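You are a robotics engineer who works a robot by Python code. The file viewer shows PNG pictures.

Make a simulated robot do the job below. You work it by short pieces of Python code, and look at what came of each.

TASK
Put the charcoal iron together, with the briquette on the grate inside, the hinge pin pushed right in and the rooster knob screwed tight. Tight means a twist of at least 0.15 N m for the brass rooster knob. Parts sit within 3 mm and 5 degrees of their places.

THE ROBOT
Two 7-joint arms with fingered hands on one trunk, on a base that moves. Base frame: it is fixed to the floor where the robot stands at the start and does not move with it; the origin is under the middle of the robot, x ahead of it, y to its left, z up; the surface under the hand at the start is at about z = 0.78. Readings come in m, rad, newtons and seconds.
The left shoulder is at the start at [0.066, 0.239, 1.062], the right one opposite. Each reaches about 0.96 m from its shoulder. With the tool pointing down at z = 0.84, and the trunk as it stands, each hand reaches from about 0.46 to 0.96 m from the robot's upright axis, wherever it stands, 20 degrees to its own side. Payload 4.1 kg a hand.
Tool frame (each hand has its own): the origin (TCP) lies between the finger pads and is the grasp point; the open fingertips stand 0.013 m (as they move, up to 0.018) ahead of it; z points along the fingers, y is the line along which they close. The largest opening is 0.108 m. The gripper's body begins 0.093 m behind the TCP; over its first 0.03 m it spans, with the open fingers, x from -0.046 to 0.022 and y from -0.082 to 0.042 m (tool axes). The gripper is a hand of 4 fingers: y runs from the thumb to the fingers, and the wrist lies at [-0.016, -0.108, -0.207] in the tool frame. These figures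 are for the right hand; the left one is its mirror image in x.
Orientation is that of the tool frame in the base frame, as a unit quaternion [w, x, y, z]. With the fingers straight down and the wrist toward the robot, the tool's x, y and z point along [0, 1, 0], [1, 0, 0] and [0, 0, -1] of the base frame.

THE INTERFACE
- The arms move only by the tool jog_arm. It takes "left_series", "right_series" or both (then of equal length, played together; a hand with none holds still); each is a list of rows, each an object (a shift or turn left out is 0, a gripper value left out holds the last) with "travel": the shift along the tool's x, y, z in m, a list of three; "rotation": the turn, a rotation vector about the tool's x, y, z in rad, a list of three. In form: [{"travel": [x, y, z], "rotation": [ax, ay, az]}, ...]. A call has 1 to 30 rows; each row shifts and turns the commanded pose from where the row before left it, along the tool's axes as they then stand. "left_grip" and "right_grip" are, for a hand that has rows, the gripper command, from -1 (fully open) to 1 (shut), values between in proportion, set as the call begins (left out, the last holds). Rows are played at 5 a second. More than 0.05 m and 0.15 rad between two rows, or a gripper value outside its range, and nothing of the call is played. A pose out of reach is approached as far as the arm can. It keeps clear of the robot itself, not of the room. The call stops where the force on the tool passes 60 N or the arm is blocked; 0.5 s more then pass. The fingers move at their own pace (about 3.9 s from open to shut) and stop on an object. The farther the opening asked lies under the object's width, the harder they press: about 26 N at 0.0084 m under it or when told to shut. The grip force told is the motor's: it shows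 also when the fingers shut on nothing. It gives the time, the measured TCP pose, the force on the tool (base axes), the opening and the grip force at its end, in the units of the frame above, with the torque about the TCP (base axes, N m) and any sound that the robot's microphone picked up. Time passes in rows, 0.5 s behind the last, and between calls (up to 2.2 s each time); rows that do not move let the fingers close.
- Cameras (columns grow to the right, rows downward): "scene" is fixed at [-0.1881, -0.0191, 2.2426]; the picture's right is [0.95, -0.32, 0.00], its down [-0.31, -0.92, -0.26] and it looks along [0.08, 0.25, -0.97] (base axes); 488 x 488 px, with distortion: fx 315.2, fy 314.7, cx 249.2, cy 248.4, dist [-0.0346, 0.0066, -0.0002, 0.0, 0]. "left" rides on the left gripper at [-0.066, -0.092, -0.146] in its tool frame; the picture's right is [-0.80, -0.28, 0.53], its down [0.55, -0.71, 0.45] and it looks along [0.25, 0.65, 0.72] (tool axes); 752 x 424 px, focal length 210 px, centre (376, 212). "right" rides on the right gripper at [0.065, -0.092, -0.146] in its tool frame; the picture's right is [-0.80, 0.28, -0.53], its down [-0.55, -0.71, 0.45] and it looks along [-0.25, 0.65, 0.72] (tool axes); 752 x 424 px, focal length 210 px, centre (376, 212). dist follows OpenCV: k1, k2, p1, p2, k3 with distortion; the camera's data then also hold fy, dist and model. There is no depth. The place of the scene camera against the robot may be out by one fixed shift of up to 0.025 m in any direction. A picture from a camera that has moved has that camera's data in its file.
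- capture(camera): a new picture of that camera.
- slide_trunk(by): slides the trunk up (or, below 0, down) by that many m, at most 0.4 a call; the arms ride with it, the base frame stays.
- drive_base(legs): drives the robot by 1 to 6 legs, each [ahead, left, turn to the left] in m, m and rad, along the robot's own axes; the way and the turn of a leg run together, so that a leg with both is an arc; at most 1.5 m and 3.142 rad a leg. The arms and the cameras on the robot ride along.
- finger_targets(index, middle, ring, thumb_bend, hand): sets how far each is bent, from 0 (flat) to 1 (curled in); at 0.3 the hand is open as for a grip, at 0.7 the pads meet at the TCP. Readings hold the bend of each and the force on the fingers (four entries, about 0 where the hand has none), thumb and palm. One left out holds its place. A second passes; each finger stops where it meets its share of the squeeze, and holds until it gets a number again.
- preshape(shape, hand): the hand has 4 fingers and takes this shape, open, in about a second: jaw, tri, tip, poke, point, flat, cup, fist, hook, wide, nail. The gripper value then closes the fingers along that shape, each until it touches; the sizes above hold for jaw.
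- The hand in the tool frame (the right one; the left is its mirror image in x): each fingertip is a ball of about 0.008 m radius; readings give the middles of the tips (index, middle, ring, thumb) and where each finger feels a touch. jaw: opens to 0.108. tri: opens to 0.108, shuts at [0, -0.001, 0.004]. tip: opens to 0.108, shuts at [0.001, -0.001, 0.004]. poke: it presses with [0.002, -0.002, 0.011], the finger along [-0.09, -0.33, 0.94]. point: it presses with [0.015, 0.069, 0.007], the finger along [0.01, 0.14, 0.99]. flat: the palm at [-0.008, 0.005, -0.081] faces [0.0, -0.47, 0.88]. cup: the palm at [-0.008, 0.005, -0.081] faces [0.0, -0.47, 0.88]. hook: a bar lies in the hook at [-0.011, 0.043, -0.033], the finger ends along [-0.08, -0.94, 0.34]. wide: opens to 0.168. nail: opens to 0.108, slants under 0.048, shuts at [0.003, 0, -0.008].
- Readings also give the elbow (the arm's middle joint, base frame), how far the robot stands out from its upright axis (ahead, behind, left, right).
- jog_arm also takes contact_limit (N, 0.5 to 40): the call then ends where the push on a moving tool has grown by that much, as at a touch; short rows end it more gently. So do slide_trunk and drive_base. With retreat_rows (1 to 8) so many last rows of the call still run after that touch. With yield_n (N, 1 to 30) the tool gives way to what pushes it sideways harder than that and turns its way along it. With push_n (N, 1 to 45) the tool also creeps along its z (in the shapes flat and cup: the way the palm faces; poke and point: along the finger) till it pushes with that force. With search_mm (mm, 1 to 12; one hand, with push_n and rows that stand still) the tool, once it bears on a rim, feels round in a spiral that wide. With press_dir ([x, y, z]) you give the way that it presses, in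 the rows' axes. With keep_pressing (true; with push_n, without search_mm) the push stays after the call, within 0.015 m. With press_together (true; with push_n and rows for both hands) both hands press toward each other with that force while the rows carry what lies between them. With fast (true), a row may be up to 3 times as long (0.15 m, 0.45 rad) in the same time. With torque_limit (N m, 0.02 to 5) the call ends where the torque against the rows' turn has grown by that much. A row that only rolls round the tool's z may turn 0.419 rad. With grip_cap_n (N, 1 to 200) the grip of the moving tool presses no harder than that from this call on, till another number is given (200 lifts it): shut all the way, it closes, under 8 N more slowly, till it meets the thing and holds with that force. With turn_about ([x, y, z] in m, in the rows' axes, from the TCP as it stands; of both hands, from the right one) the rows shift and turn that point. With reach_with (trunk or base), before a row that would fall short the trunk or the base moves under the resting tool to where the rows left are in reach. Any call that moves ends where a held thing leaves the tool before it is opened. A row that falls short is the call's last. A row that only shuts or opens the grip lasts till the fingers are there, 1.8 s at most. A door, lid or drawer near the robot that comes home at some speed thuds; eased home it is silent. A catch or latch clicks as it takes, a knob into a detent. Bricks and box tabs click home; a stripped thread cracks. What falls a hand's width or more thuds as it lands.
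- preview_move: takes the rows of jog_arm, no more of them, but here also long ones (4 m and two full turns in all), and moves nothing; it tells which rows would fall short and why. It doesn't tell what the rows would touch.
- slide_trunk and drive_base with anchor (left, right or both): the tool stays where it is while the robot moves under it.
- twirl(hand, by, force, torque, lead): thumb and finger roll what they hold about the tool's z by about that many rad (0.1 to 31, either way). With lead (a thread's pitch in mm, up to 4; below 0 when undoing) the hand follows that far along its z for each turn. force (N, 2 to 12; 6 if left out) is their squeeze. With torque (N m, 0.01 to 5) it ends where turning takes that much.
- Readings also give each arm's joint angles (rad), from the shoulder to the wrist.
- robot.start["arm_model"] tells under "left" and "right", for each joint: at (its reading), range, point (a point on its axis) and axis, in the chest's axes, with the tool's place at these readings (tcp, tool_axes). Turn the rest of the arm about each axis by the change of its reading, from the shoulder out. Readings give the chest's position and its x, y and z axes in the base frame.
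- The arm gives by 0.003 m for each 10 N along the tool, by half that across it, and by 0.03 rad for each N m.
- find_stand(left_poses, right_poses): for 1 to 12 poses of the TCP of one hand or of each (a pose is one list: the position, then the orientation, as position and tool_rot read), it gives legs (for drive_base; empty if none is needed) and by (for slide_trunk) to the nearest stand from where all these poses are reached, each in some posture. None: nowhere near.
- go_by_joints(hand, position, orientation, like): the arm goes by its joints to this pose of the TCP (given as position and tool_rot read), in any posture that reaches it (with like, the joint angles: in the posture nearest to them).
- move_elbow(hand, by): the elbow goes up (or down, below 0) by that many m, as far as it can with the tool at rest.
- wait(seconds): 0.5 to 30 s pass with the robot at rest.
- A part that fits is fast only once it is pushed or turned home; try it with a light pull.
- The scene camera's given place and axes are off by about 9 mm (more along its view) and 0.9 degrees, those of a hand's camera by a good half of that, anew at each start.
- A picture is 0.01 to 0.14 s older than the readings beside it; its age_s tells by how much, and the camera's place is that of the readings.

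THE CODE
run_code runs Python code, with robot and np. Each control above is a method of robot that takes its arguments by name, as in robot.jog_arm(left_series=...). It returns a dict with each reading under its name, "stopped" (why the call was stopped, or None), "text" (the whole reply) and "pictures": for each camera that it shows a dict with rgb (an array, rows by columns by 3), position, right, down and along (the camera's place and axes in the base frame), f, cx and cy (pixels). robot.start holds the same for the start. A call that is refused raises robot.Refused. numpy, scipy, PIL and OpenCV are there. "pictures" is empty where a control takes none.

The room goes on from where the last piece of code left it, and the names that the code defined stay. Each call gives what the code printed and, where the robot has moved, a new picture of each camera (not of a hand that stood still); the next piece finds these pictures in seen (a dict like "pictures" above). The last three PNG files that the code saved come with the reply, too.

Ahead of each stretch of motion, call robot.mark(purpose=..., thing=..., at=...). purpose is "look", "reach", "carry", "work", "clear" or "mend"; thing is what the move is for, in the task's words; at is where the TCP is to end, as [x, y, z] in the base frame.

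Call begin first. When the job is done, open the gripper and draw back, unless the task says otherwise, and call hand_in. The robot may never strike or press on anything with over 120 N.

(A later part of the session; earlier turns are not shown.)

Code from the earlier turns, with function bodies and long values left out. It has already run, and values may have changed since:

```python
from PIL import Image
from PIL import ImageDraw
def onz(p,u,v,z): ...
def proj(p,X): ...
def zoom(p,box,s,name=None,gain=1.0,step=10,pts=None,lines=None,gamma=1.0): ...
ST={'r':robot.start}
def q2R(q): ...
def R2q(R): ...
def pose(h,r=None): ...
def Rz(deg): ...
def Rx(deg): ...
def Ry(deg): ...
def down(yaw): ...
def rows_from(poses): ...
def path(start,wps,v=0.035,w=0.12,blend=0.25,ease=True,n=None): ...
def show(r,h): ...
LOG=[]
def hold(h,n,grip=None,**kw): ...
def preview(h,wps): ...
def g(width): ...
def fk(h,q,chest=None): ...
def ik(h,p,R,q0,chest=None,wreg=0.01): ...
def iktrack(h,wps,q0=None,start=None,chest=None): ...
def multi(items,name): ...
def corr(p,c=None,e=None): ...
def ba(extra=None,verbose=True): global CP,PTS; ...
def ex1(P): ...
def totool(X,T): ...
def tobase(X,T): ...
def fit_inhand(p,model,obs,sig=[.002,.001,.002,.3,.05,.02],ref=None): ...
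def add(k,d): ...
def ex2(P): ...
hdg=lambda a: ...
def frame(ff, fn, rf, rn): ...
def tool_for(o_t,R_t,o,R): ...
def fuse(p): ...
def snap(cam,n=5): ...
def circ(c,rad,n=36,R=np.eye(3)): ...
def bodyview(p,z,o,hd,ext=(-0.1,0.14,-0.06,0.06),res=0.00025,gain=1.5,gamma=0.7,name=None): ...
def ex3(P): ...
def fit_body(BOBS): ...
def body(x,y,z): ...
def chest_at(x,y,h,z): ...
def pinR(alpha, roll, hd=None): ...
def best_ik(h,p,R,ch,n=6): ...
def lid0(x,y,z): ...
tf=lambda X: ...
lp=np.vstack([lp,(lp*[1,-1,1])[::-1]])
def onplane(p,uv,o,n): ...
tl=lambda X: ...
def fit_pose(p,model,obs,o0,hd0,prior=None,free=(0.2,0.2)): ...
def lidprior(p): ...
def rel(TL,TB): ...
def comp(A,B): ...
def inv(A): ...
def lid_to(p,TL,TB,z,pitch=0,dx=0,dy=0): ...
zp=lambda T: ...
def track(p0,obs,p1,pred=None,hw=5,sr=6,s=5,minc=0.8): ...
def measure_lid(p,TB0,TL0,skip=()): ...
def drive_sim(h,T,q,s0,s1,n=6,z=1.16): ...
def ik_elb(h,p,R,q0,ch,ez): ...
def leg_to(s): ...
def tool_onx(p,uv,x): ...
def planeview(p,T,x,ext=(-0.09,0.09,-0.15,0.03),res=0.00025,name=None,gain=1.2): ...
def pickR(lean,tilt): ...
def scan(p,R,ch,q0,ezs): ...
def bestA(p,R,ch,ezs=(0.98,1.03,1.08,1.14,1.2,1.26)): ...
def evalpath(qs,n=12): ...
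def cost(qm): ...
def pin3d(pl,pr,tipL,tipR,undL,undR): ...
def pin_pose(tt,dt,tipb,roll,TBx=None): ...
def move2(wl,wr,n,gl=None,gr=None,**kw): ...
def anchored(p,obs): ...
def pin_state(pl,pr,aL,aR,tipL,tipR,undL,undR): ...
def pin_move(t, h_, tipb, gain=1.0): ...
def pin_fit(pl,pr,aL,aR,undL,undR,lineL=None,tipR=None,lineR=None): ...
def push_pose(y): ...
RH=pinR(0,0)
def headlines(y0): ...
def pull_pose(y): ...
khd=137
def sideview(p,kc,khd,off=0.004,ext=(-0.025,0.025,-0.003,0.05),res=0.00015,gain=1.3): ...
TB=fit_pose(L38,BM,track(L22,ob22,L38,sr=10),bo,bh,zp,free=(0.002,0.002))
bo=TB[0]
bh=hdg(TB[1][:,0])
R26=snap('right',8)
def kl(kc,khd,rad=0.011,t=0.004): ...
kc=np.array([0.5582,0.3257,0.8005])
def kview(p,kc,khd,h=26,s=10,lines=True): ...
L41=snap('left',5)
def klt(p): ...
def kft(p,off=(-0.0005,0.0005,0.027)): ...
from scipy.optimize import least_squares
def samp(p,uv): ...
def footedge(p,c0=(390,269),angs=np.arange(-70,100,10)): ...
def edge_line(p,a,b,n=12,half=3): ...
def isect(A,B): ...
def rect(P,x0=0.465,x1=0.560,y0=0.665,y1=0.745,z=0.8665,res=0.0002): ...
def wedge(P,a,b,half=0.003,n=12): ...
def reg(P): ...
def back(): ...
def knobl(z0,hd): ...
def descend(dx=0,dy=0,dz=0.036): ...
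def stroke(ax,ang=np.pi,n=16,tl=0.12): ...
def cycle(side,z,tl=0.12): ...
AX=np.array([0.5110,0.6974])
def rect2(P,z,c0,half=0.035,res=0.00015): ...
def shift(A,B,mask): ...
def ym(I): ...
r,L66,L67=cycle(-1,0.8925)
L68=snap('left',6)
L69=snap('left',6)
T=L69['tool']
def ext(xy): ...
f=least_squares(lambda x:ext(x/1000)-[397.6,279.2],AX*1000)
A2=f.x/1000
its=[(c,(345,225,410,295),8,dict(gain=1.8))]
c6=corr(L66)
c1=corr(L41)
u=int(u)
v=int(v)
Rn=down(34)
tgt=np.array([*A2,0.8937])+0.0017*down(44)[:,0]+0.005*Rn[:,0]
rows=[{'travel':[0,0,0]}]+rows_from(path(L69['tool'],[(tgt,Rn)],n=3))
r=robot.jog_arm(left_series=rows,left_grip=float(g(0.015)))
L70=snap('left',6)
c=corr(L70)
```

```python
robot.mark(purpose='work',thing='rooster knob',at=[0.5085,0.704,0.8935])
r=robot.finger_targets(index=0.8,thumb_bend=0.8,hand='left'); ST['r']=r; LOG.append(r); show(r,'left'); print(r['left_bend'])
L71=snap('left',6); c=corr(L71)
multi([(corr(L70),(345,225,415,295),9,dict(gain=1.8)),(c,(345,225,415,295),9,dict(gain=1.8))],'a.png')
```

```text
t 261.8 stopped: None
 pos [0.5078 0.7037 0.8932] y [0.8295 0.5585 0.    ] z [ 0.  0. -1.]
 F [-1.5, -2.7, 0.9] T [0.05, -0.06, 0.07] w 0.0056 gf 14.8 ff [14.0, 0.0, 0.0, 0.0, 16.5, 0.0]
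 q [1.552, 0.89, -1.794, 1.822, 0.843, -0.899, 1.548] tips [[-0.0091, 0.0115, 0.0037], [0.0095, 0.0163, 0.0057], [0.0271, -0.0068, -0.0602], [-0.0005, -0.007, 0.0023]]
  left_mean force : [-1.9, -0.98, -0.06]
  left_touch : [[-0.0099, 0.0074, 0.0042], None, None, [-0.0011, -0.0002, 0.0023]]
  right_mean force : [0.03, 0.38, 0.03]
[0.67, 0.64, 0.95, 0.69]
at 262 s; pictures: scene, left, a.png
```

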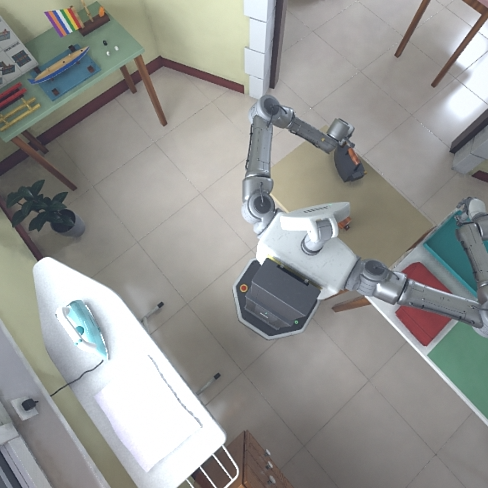

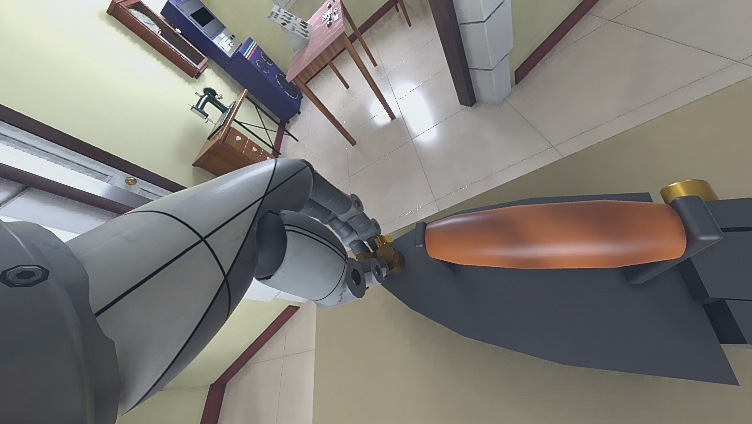

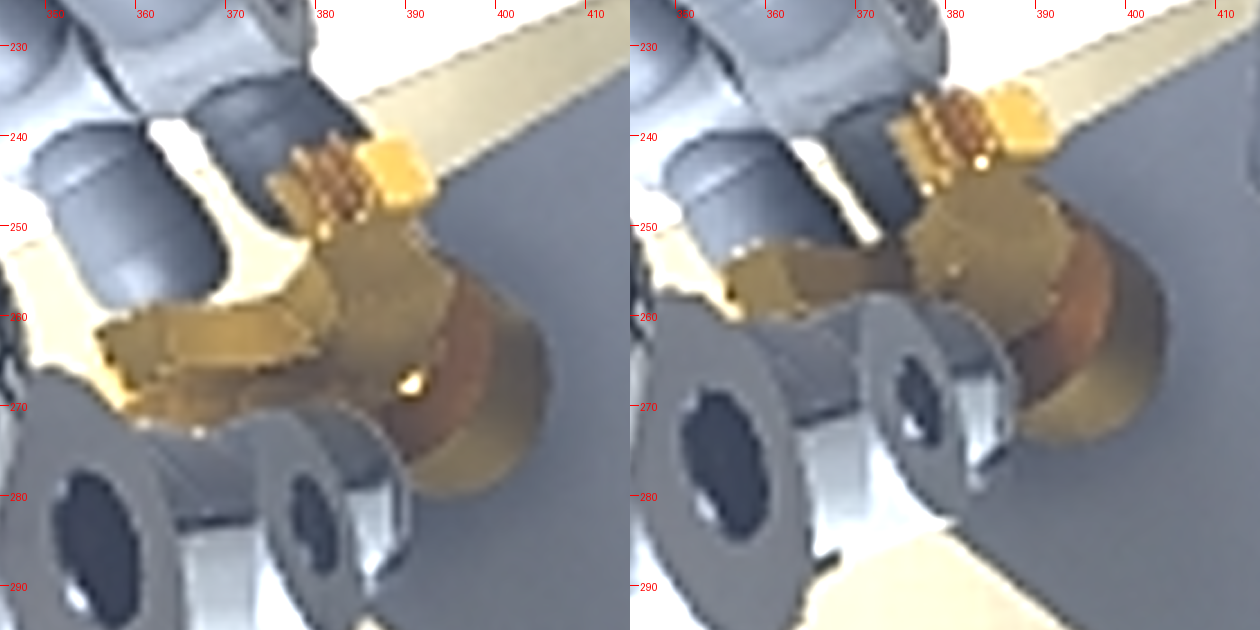

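```python
def axis_of(P,uv):
    c=corr(P)
    def ext(xy):
        q=proj(c,circ(np.array([xy[0],xy[1],0.8665]),0.011)); return np.array([q[:,0].max(),q[:,1].max()])
    return least_squares(lambda x:ext(x/1000)-uv,AX*1000).x/1000
A3=axis_of(L71,[404.8,274.2]); at=totool([*A3,0.8665],L71['tool'])[0]; print(A3,at*1000)
def taxis(r):
    p,R=pose('left',r); d=-(R@[at[0],at[1],0]); return r['left_ft_torque'][2]+np.cross(d,r['left_ft_force'])[2]
rows=[{'rotation':[0,0,0.04]}]*7
r=robot.jog_arm(left_series=rows,torque_limit=0.25,turn_about=[float(at[0]),float(at[1]),0.0]); ST['r']=r; LOG.append(r); show(r,'left'); print(' hdg',hdg(pose('left')[1][:,1]),'T axis',taxis(r))
L72=snap('left',6); c=corr(L72)
multi([(corr(L71),(345,220,415,290),9,dict(gain=1.8)),(c,(345,220,415,290),9,dict(gain=1.8))],'a.png')
```

```text
[0.5152 0.6993] [-7.6605  3.6809 27.1123]
t 263.5 stopped: None
 pos [0.5109 0.7044 0.8937] y [0.9506 0.3102 0.0084] z [ 0.0084  0.0013 -1.    ]
 F [0.2, -2.4, -0.3] T [0.02, -0.13, 0.29] w 0.0068 gf 18.9 ff [18.7, 0.0, 0.1, 0.0, 19.5, 0.0]
 q [1.574, 0.927, -1.84, 1.796, 0.902, -0.665, 1.264] tips [[-0.0082, 0.0145, 0.0044], [0.0095, 0.0163, 0.0057], [0.0271, -0.0068, -0.0602], [-0.0027, -0.0067, 0.0019]]
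  left_touch : [[-0.0087, 0.0107, 0.0038], None, None, [0.0005, -0.0008, 0.0014]]
  left joints allow a turn about the tool's z of : [0.349, -2.618]
 hdg 18.072007643908496 T axis 0.30287311733493416
at 264 s; pictures: scene, left, a.png
```

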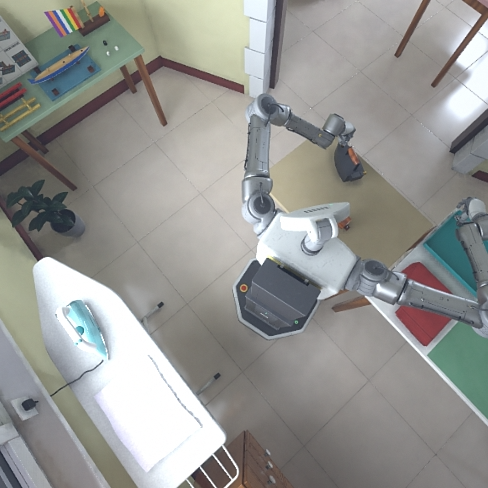

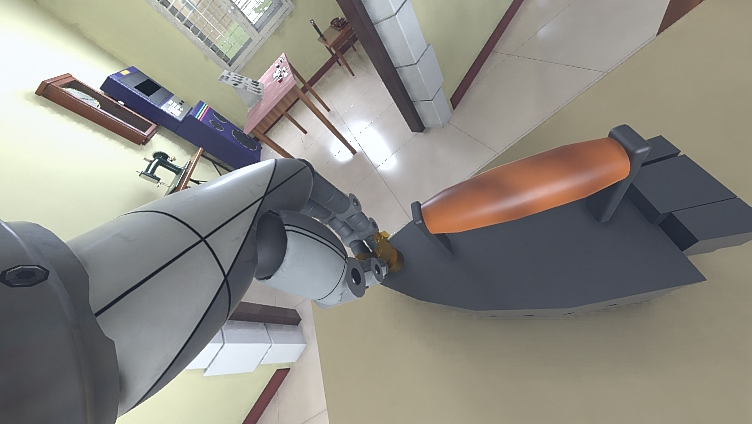

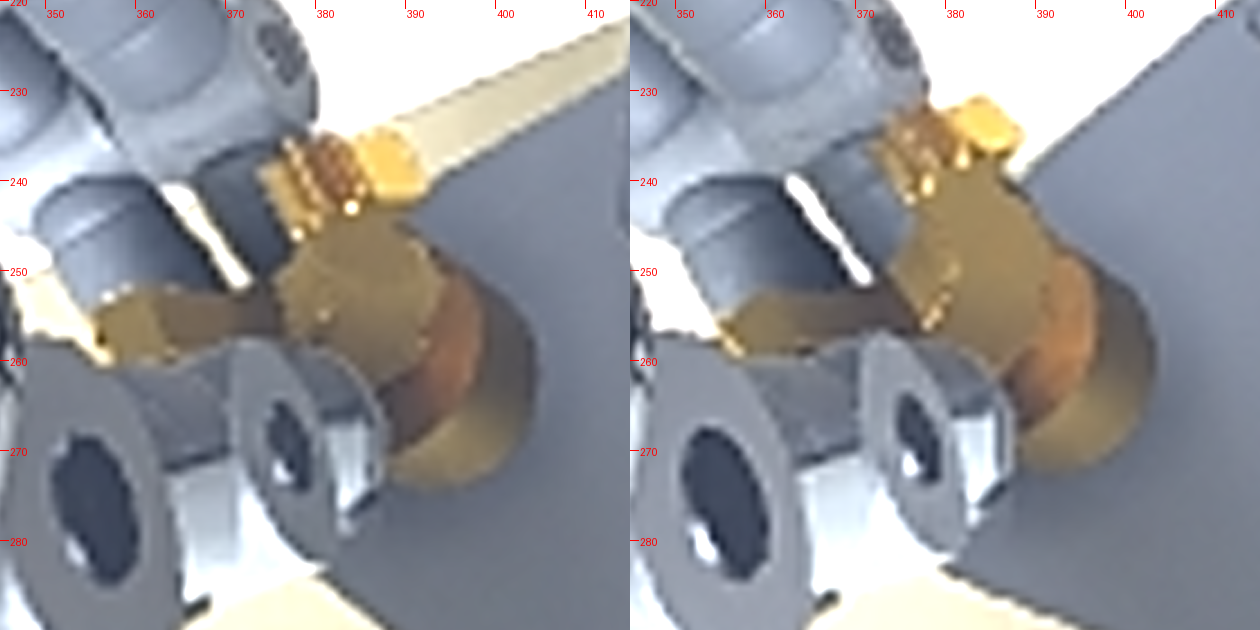

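```python
print([l for x in LOG[-30:] for l in x['text'].split('\n') if 'sound' in l.lower() or 'heard' in l.lower() or 'crack' in l.lower() or 'click' in l.lower()])
p0,R0=L72['tool']
end=np.array([0.49,0.70,1.03]); Re=down(30)
wps=[(p0+[0.002,0.001,0.045],down(18)),(end,Re)]
print(preview('left',wps))
robot.mark(purpose='clear',thing='rooster knob',at=[float(v) for v in end])
rows=[{'travel':[0,0,0]}]+rows_from(path(L72['tool'],wps,v=0.018))
r=robot.jog_arm(left_series=rows,left_grip=float(g(0.03))); ST['r']=r; LOG.append(r); show(r,'left')
L73=snap('left',8); c=corr(L73)
zoom(c,(360,190,640,380),5,'a.png',gain=1.5)
R30=snap('right',8); Image.fromarray(R30['rgb']).save('b.png')
```

```text
[]
every row is in reach
left fingertips at the last pose, as now bent (base frame): [[0.508, 0.702, 1.026], [0.5, 0.717, 1.025], [0.472, 0.722, 1.091], [0.486, 0.697, 1.028]]
{'stopped': None, 'text': 'every row is in reach\nleft fingertips at the last pose, as now bent (base frame): [[0.508, 0.702, 1.026], [0.5, 0.717, 1.025], [0.472, 0.722, 1.091], [0.486, 0.697, 1.028]]', 'every row is in reach': '', 'left fingertips at the last pose, as now bent (base frame)': [[0.508, 0.702, 1.026], [0.5, 0.717, 1.025], [0.472, 0.722, 1.091], [0.486, 0.697, 1.028]], 'pictures': {}}
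t 267.2 stopped: None
 pos [0.4921 0.7013 1.0314] y [ 0.8718  0.4898 -0.0089] z [-0.0075 -0.0049 -1.    ]
 F [0.0, 0.3, 0.5] T [0.04, -0.02, 0.0] w 0.0286 gf 0.1 ff [0.0, 0.1, 0.0, 0.0, 0.0, 0.1]
 q [1.836, 1.021, -1.813, 1.918, 1.185, -0.887, 1.316] tips [[-0.0094, 0.0226, 0.0054], [0.0086, 0.023, 0.0048], [0.0271, -0.0068, -0.0602], [0.0015, -0.0241, 0.0023]]
  left joints allow a turn about the tool's z of : [2.443, -2.618]
at 267 s; pictures: scene, left, a.png, b.png
```

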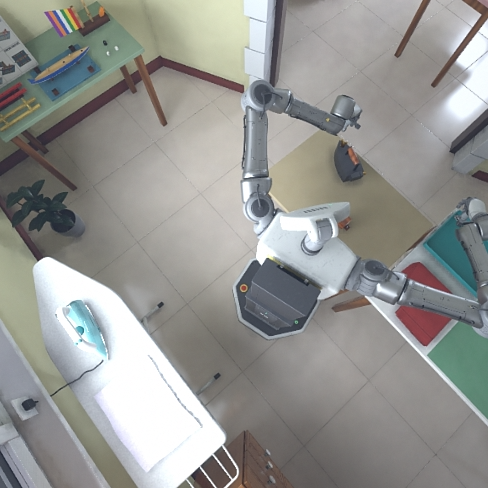

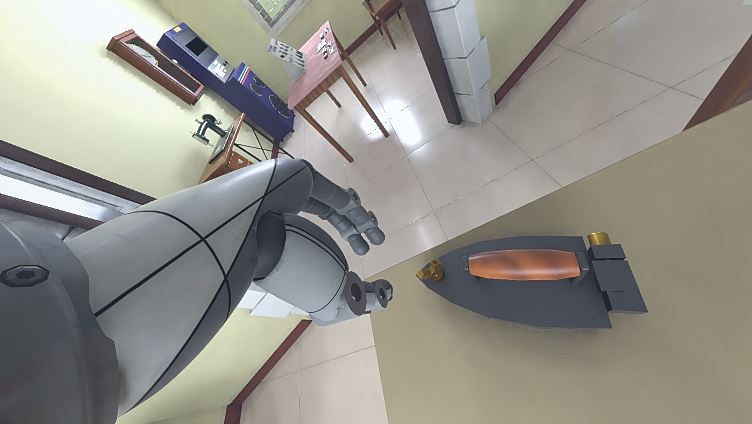

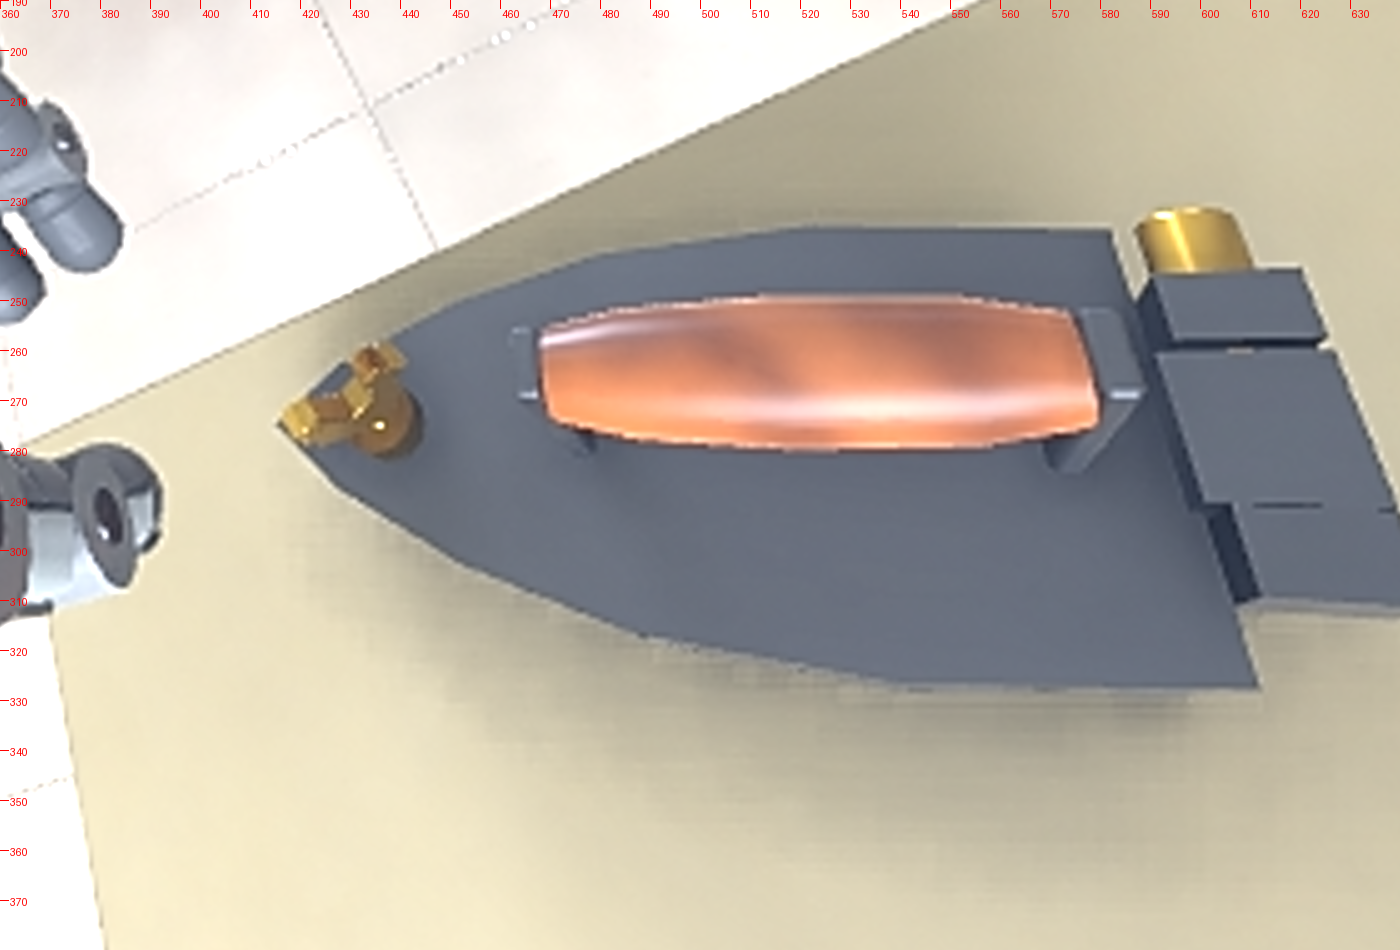

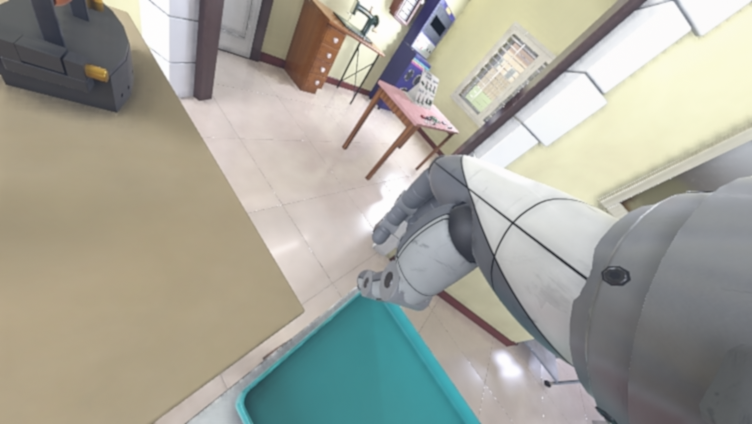

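```python
print(np.round(lp,4), TB[0], bh)
zoom(corr(R30),(20,0,150,120),9,'b.png',gain=1.7)
names=[k for k,v in globals().items() if isinstance(v,dict) and v.get('cam')=='right' and 'tool' in v]
for k in names[-8:]: print(k,globals()[k]['tool'][0])
```

```text
[[ 0.0345  0.      0.    ]
 [ 0.0153  0.018   0.    ]
 [-0.019   0.035   0.    ]
 [-0.058   0.047   0.    ]
 [-0.1085  0.0515  0.    ]
 [-0.165   0.046   0.    ]
 [-0.165  -0.046   0.    ]
 [-0.1085 -0.0515  0.    ]
 [-0.058  -0.047   0.    ]
 [-0.019  -0.035   0.    ]
 [ 0.0153 -0.018   0.    ]
 [ 0.0345 -0.      0.    ]] [0.5239 0.6075 0.8611] 98.79643630191119
R20 [0.5838 0.5317 0.8711]
R21 [0.5812 0.529  0.8721]
R22 [0.5836 0.529  0.8715]
R23 [0.5799 0.5276 0.8726]
R24 [0.6204 0.515  0.8922]
R25 [0.7984 0.1807 1.0113]
R26 [0.7985 0.1806 1.0114]
R30 [0.7982 0.1804 1.0107]
at 267 s; pictures: b.png
```

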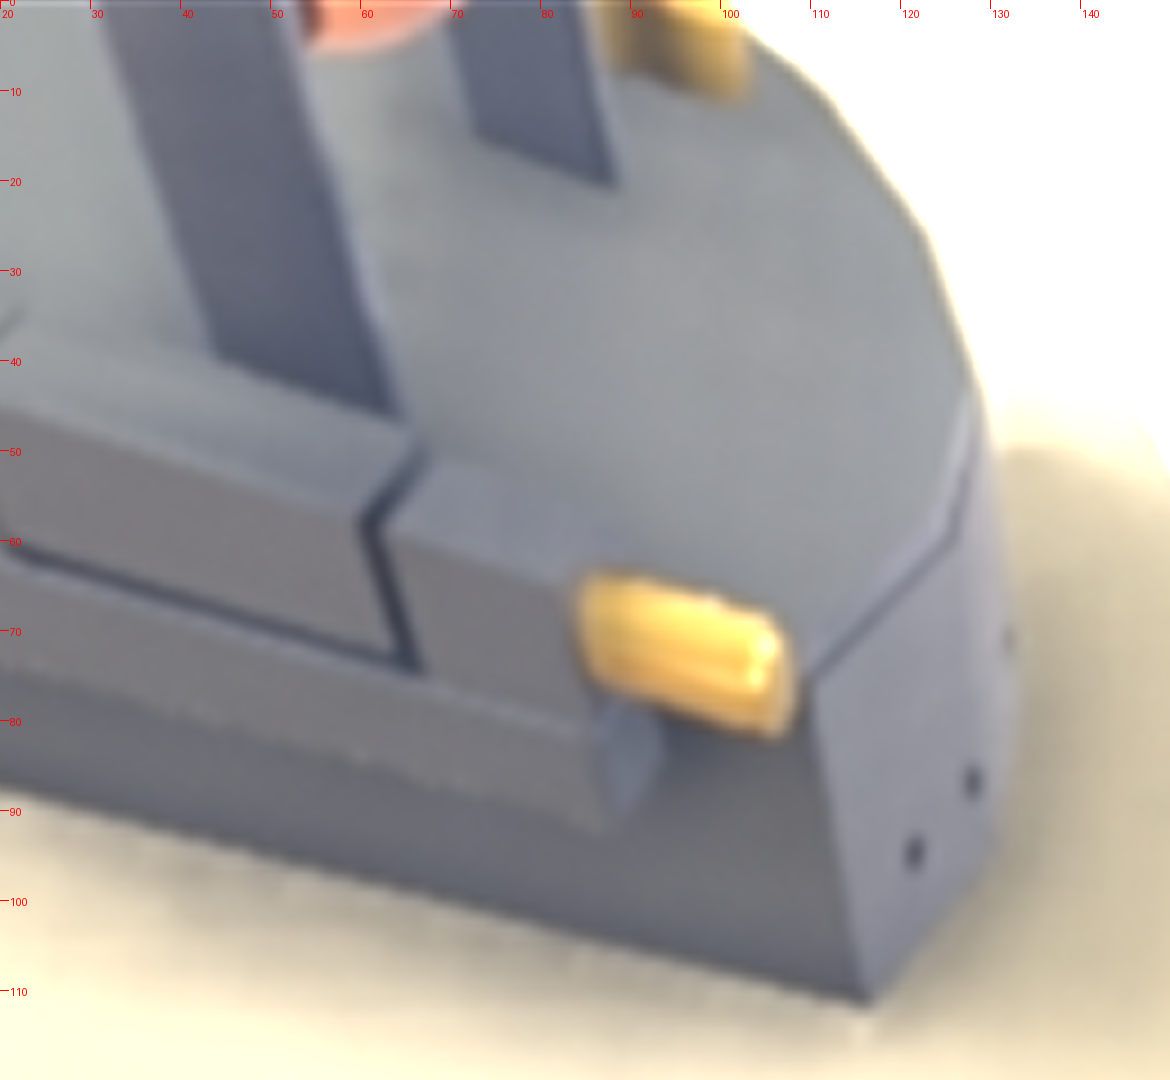

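```python
multi([(corr(P),(50,35,135,120),8,dict(gain=1.7)) for P in (R26,R30)],'a.png')
c=corr(L73)
obs={0:(415.2,274.5),5:(612.2,327.6),6:(582.3,236.0)}
W={k:onz(c,*v,0.8665) for k,v in obs.items()}
mid=(W[5]+W[6])/2; d=W[0]-mid; print('length',np.linalg.norm(d),'width',np.linalg.norm(W[5]-W[6]),'hdg',hdg(d))
h2=hdg(d); R2=Rz(h2); o2=np.mean([W[k]-R2@(lp[k]+[0.0915,0,0.0054]) for k in W],0); TB2=(o2,R2); print(o2,bo)
RH2=R2@TB[1].T@RH
hl=[circ(tobase([-.0858,y,.0086],TB2)[0],0.008,R=RH2) for y in (-0.030,-0.0455)]
kb=tobase([0.0915,0,0.0054],TB2)[0]
ls=[tobase(lp+[0.0915,0,0.0054],TB2),circ(kb,0.011),circ(kb+[0,0,0.012],0.011)]+hl
multi([(c,(405,245,465,300),10,dict(gain=1.6,lines=ls)),(c,(570,220,640,275),10,dict(gain=1.6,lines=ls))],'b.png')
print('lug outer top edge y',totool(onz(c,605,244,0.8611+0.017),TB2)*1000,'head end top y',totool(onz(c,596,231.3,0.8611+0.0166),TB2)*1000)
S=snap('scene',4)
multi([(robot.start['pictures']['scene'],(260,110,488,340),3),(S,(260,110,488,340),3)],'c.png')
```

```text
length 0.1995879013597743 width 0.09147962136978988 hdg 90.7002336504313
[0.5174 0.6083 0.8611] [0.5239 0.6075 0.8611]
lug outer top edge y [[-86.0446 -31.4834  17.    ]] head end top y [[-82.9869 -46.0304  16.6   ]]
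at 267 s; pictures: a.png, b.png, c.png
```

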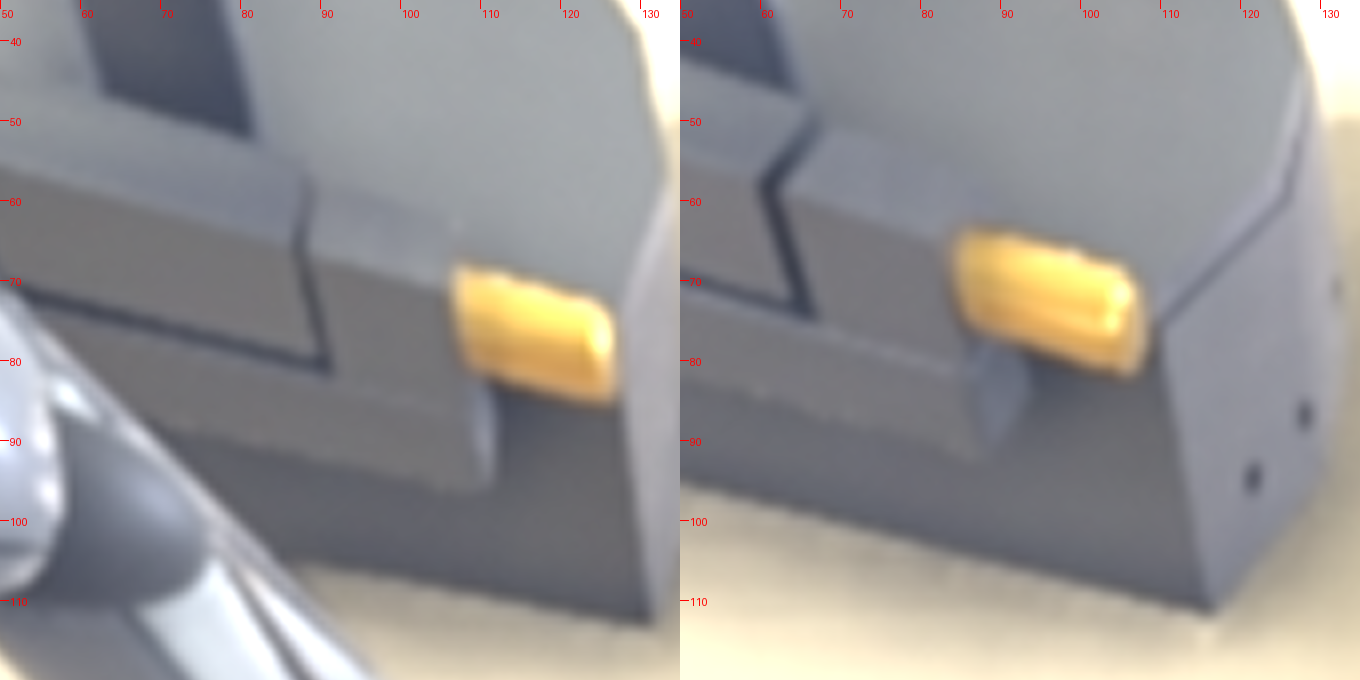

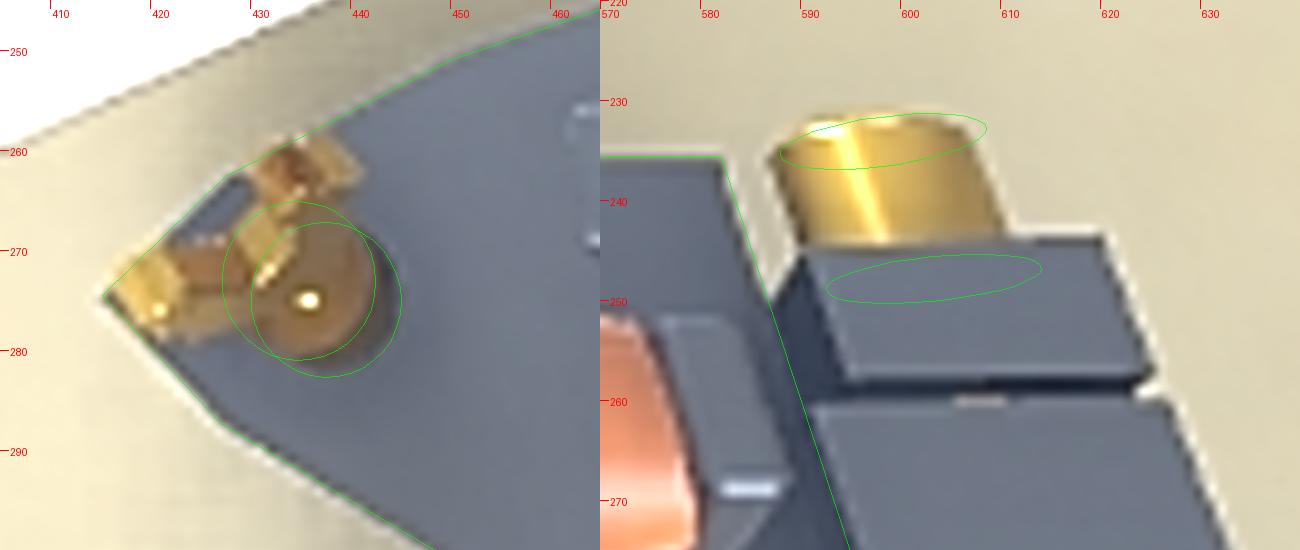

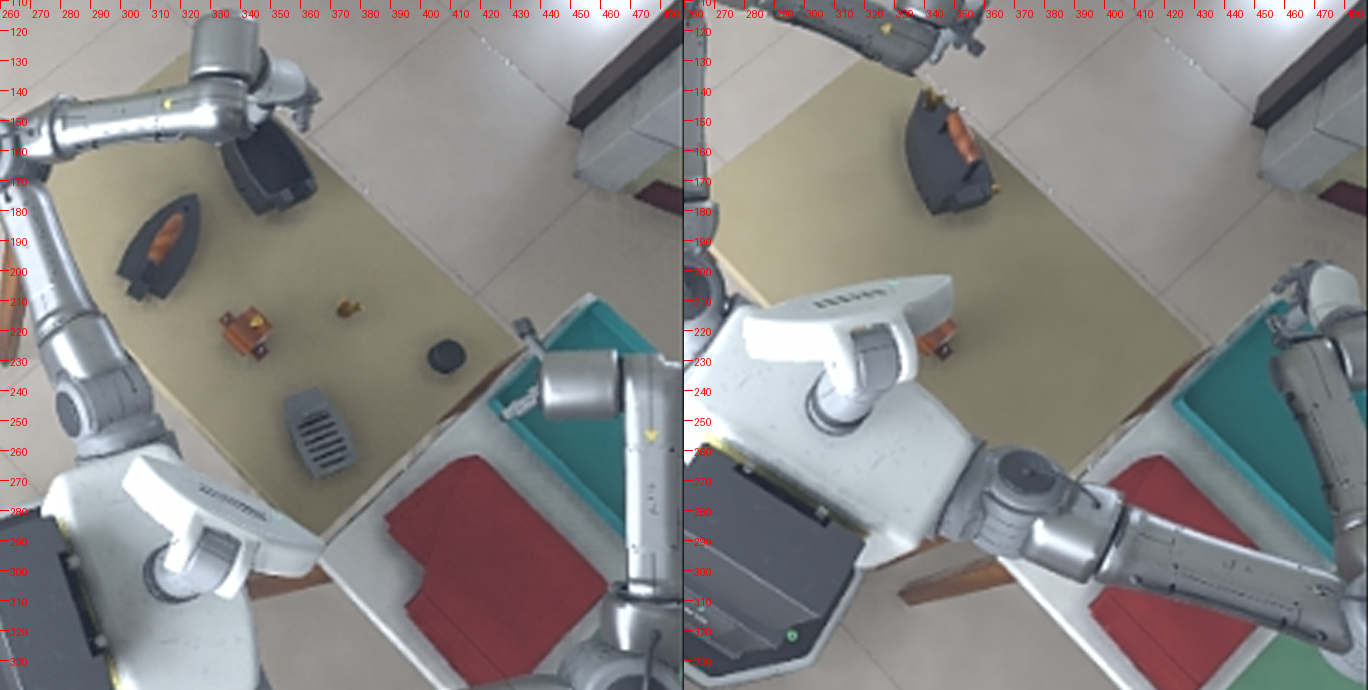

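```python
ims=[]
for P in (L68,L69,L70,L71,L72,L73):
    ims.append(rect2(P,0.8665,np.array([0.518,0.615]),half=0.125,res=0.0005)[:,110:390])
Image.fromarray(np.clip(np.hstack(ims)*1.6,0,255).astype(np.uint8)).save('a.png')
ims=[rect2(P,0.904,np.array([0.514,0.699]),half=0.028,res=0.0002) for P in (L68,L69,L70,L71,L72,L73)]
Image.fromarray(np.clip(np.hstack(ims)*1.6,0,255).astype(np.uint8)).save('b.png')
```

```text
at 267 s; pictures: a.png, b.png
```

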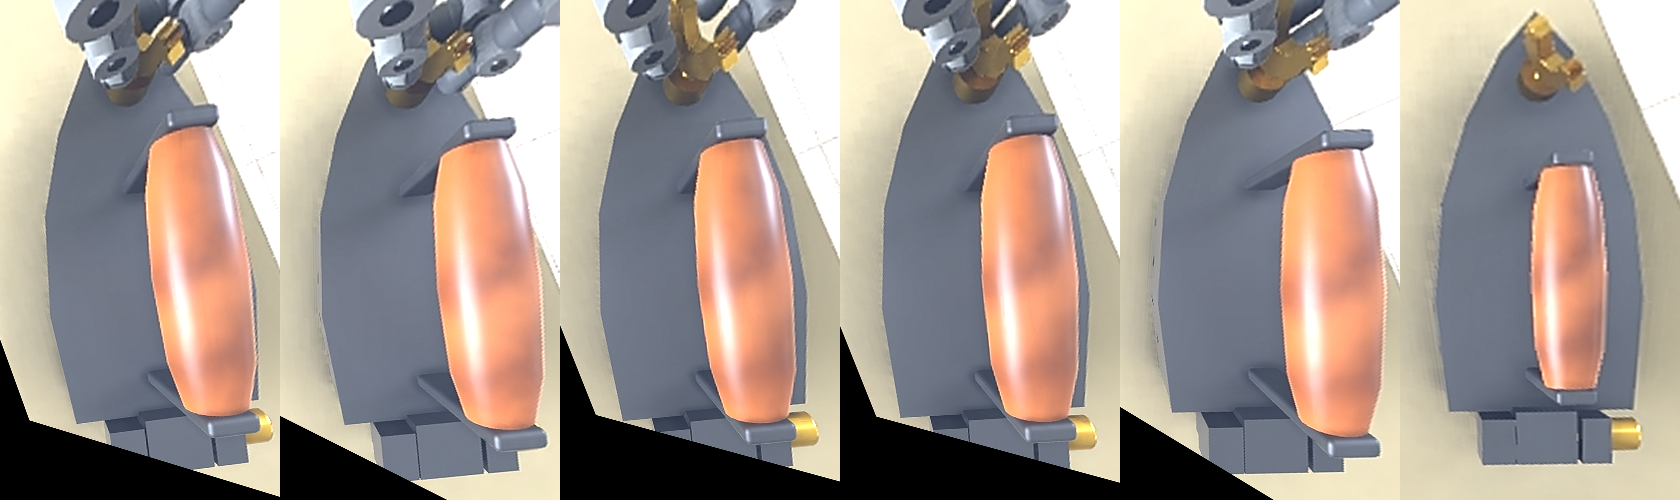

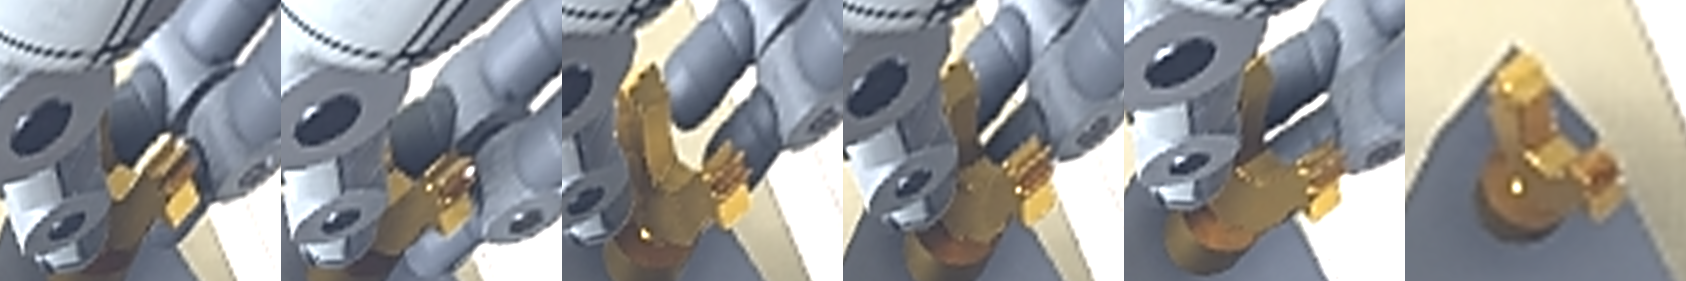

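```python
ims=[]
for P in (L70,L72,L73):
    I=rect2(P,0.904,np.array([0.514,0.699]),half=0.026,res=0.0001)
    im=Image.fromarray(np.clip(I*1.6,0,255).astype(np.uint8)); d=ImageDraw.Draw(im,'RGBA')
    a=np.radians(36)
    for o in range(-200,260,50):
        for dd in ((np.cos(a),-np.sin(a)),(np.sin(a),np.cos(a))):
            n_=np.array([-dd[1],dd[0]]); p=np.array([260,260])+o*n_; d.line([tuple(p-400*np.array(dd)),tuple(p+400*np.array(dd))],fill=(0,255,0,70))
    ims.append(np.array(im))
Image.fromarray(np.hstack(ims)).save('a.png')
print(ST['r']['left_finger forces'],ST['r']['right_finger forces'],ST['r']['left_grip_width'],ST['r']['right_grip_width'])
```

```text
[0.0, 0.1, 0.0, 0.0, 0.0, 0.1] [0.0, 0.0, 0.1, 0.1, 0.0, 0.0] 0.0286 0.0295
at 267 s; pictures: a.png
```

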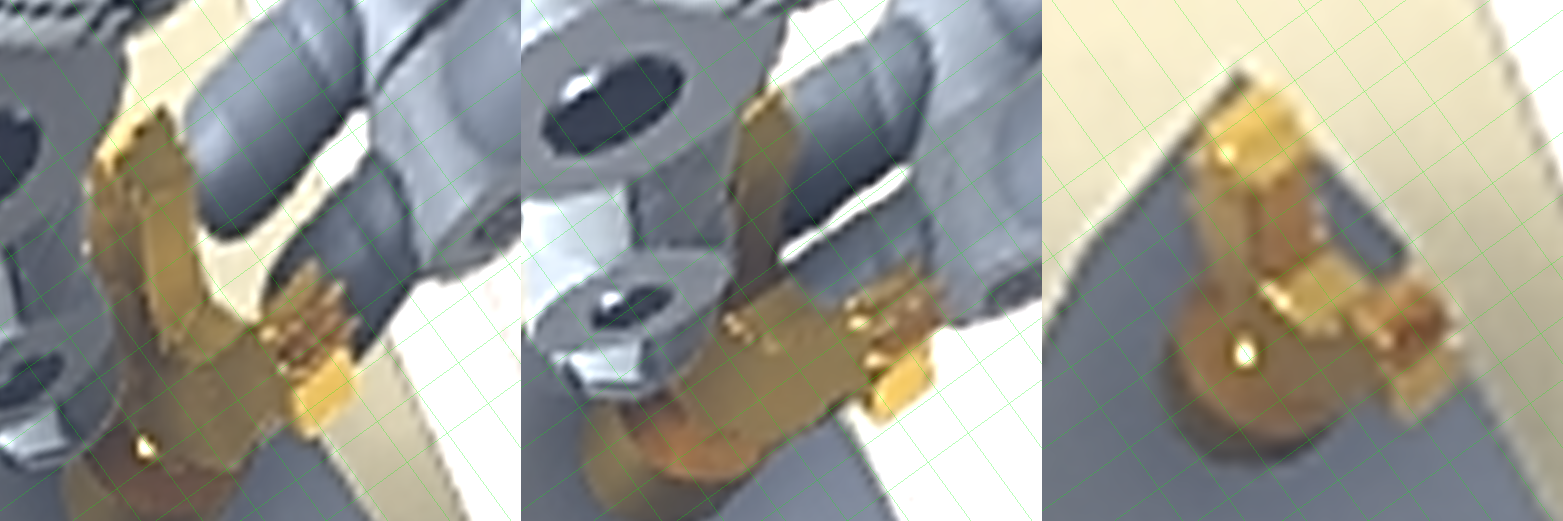

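Request:
hand_in()

```text
Handed in.
```

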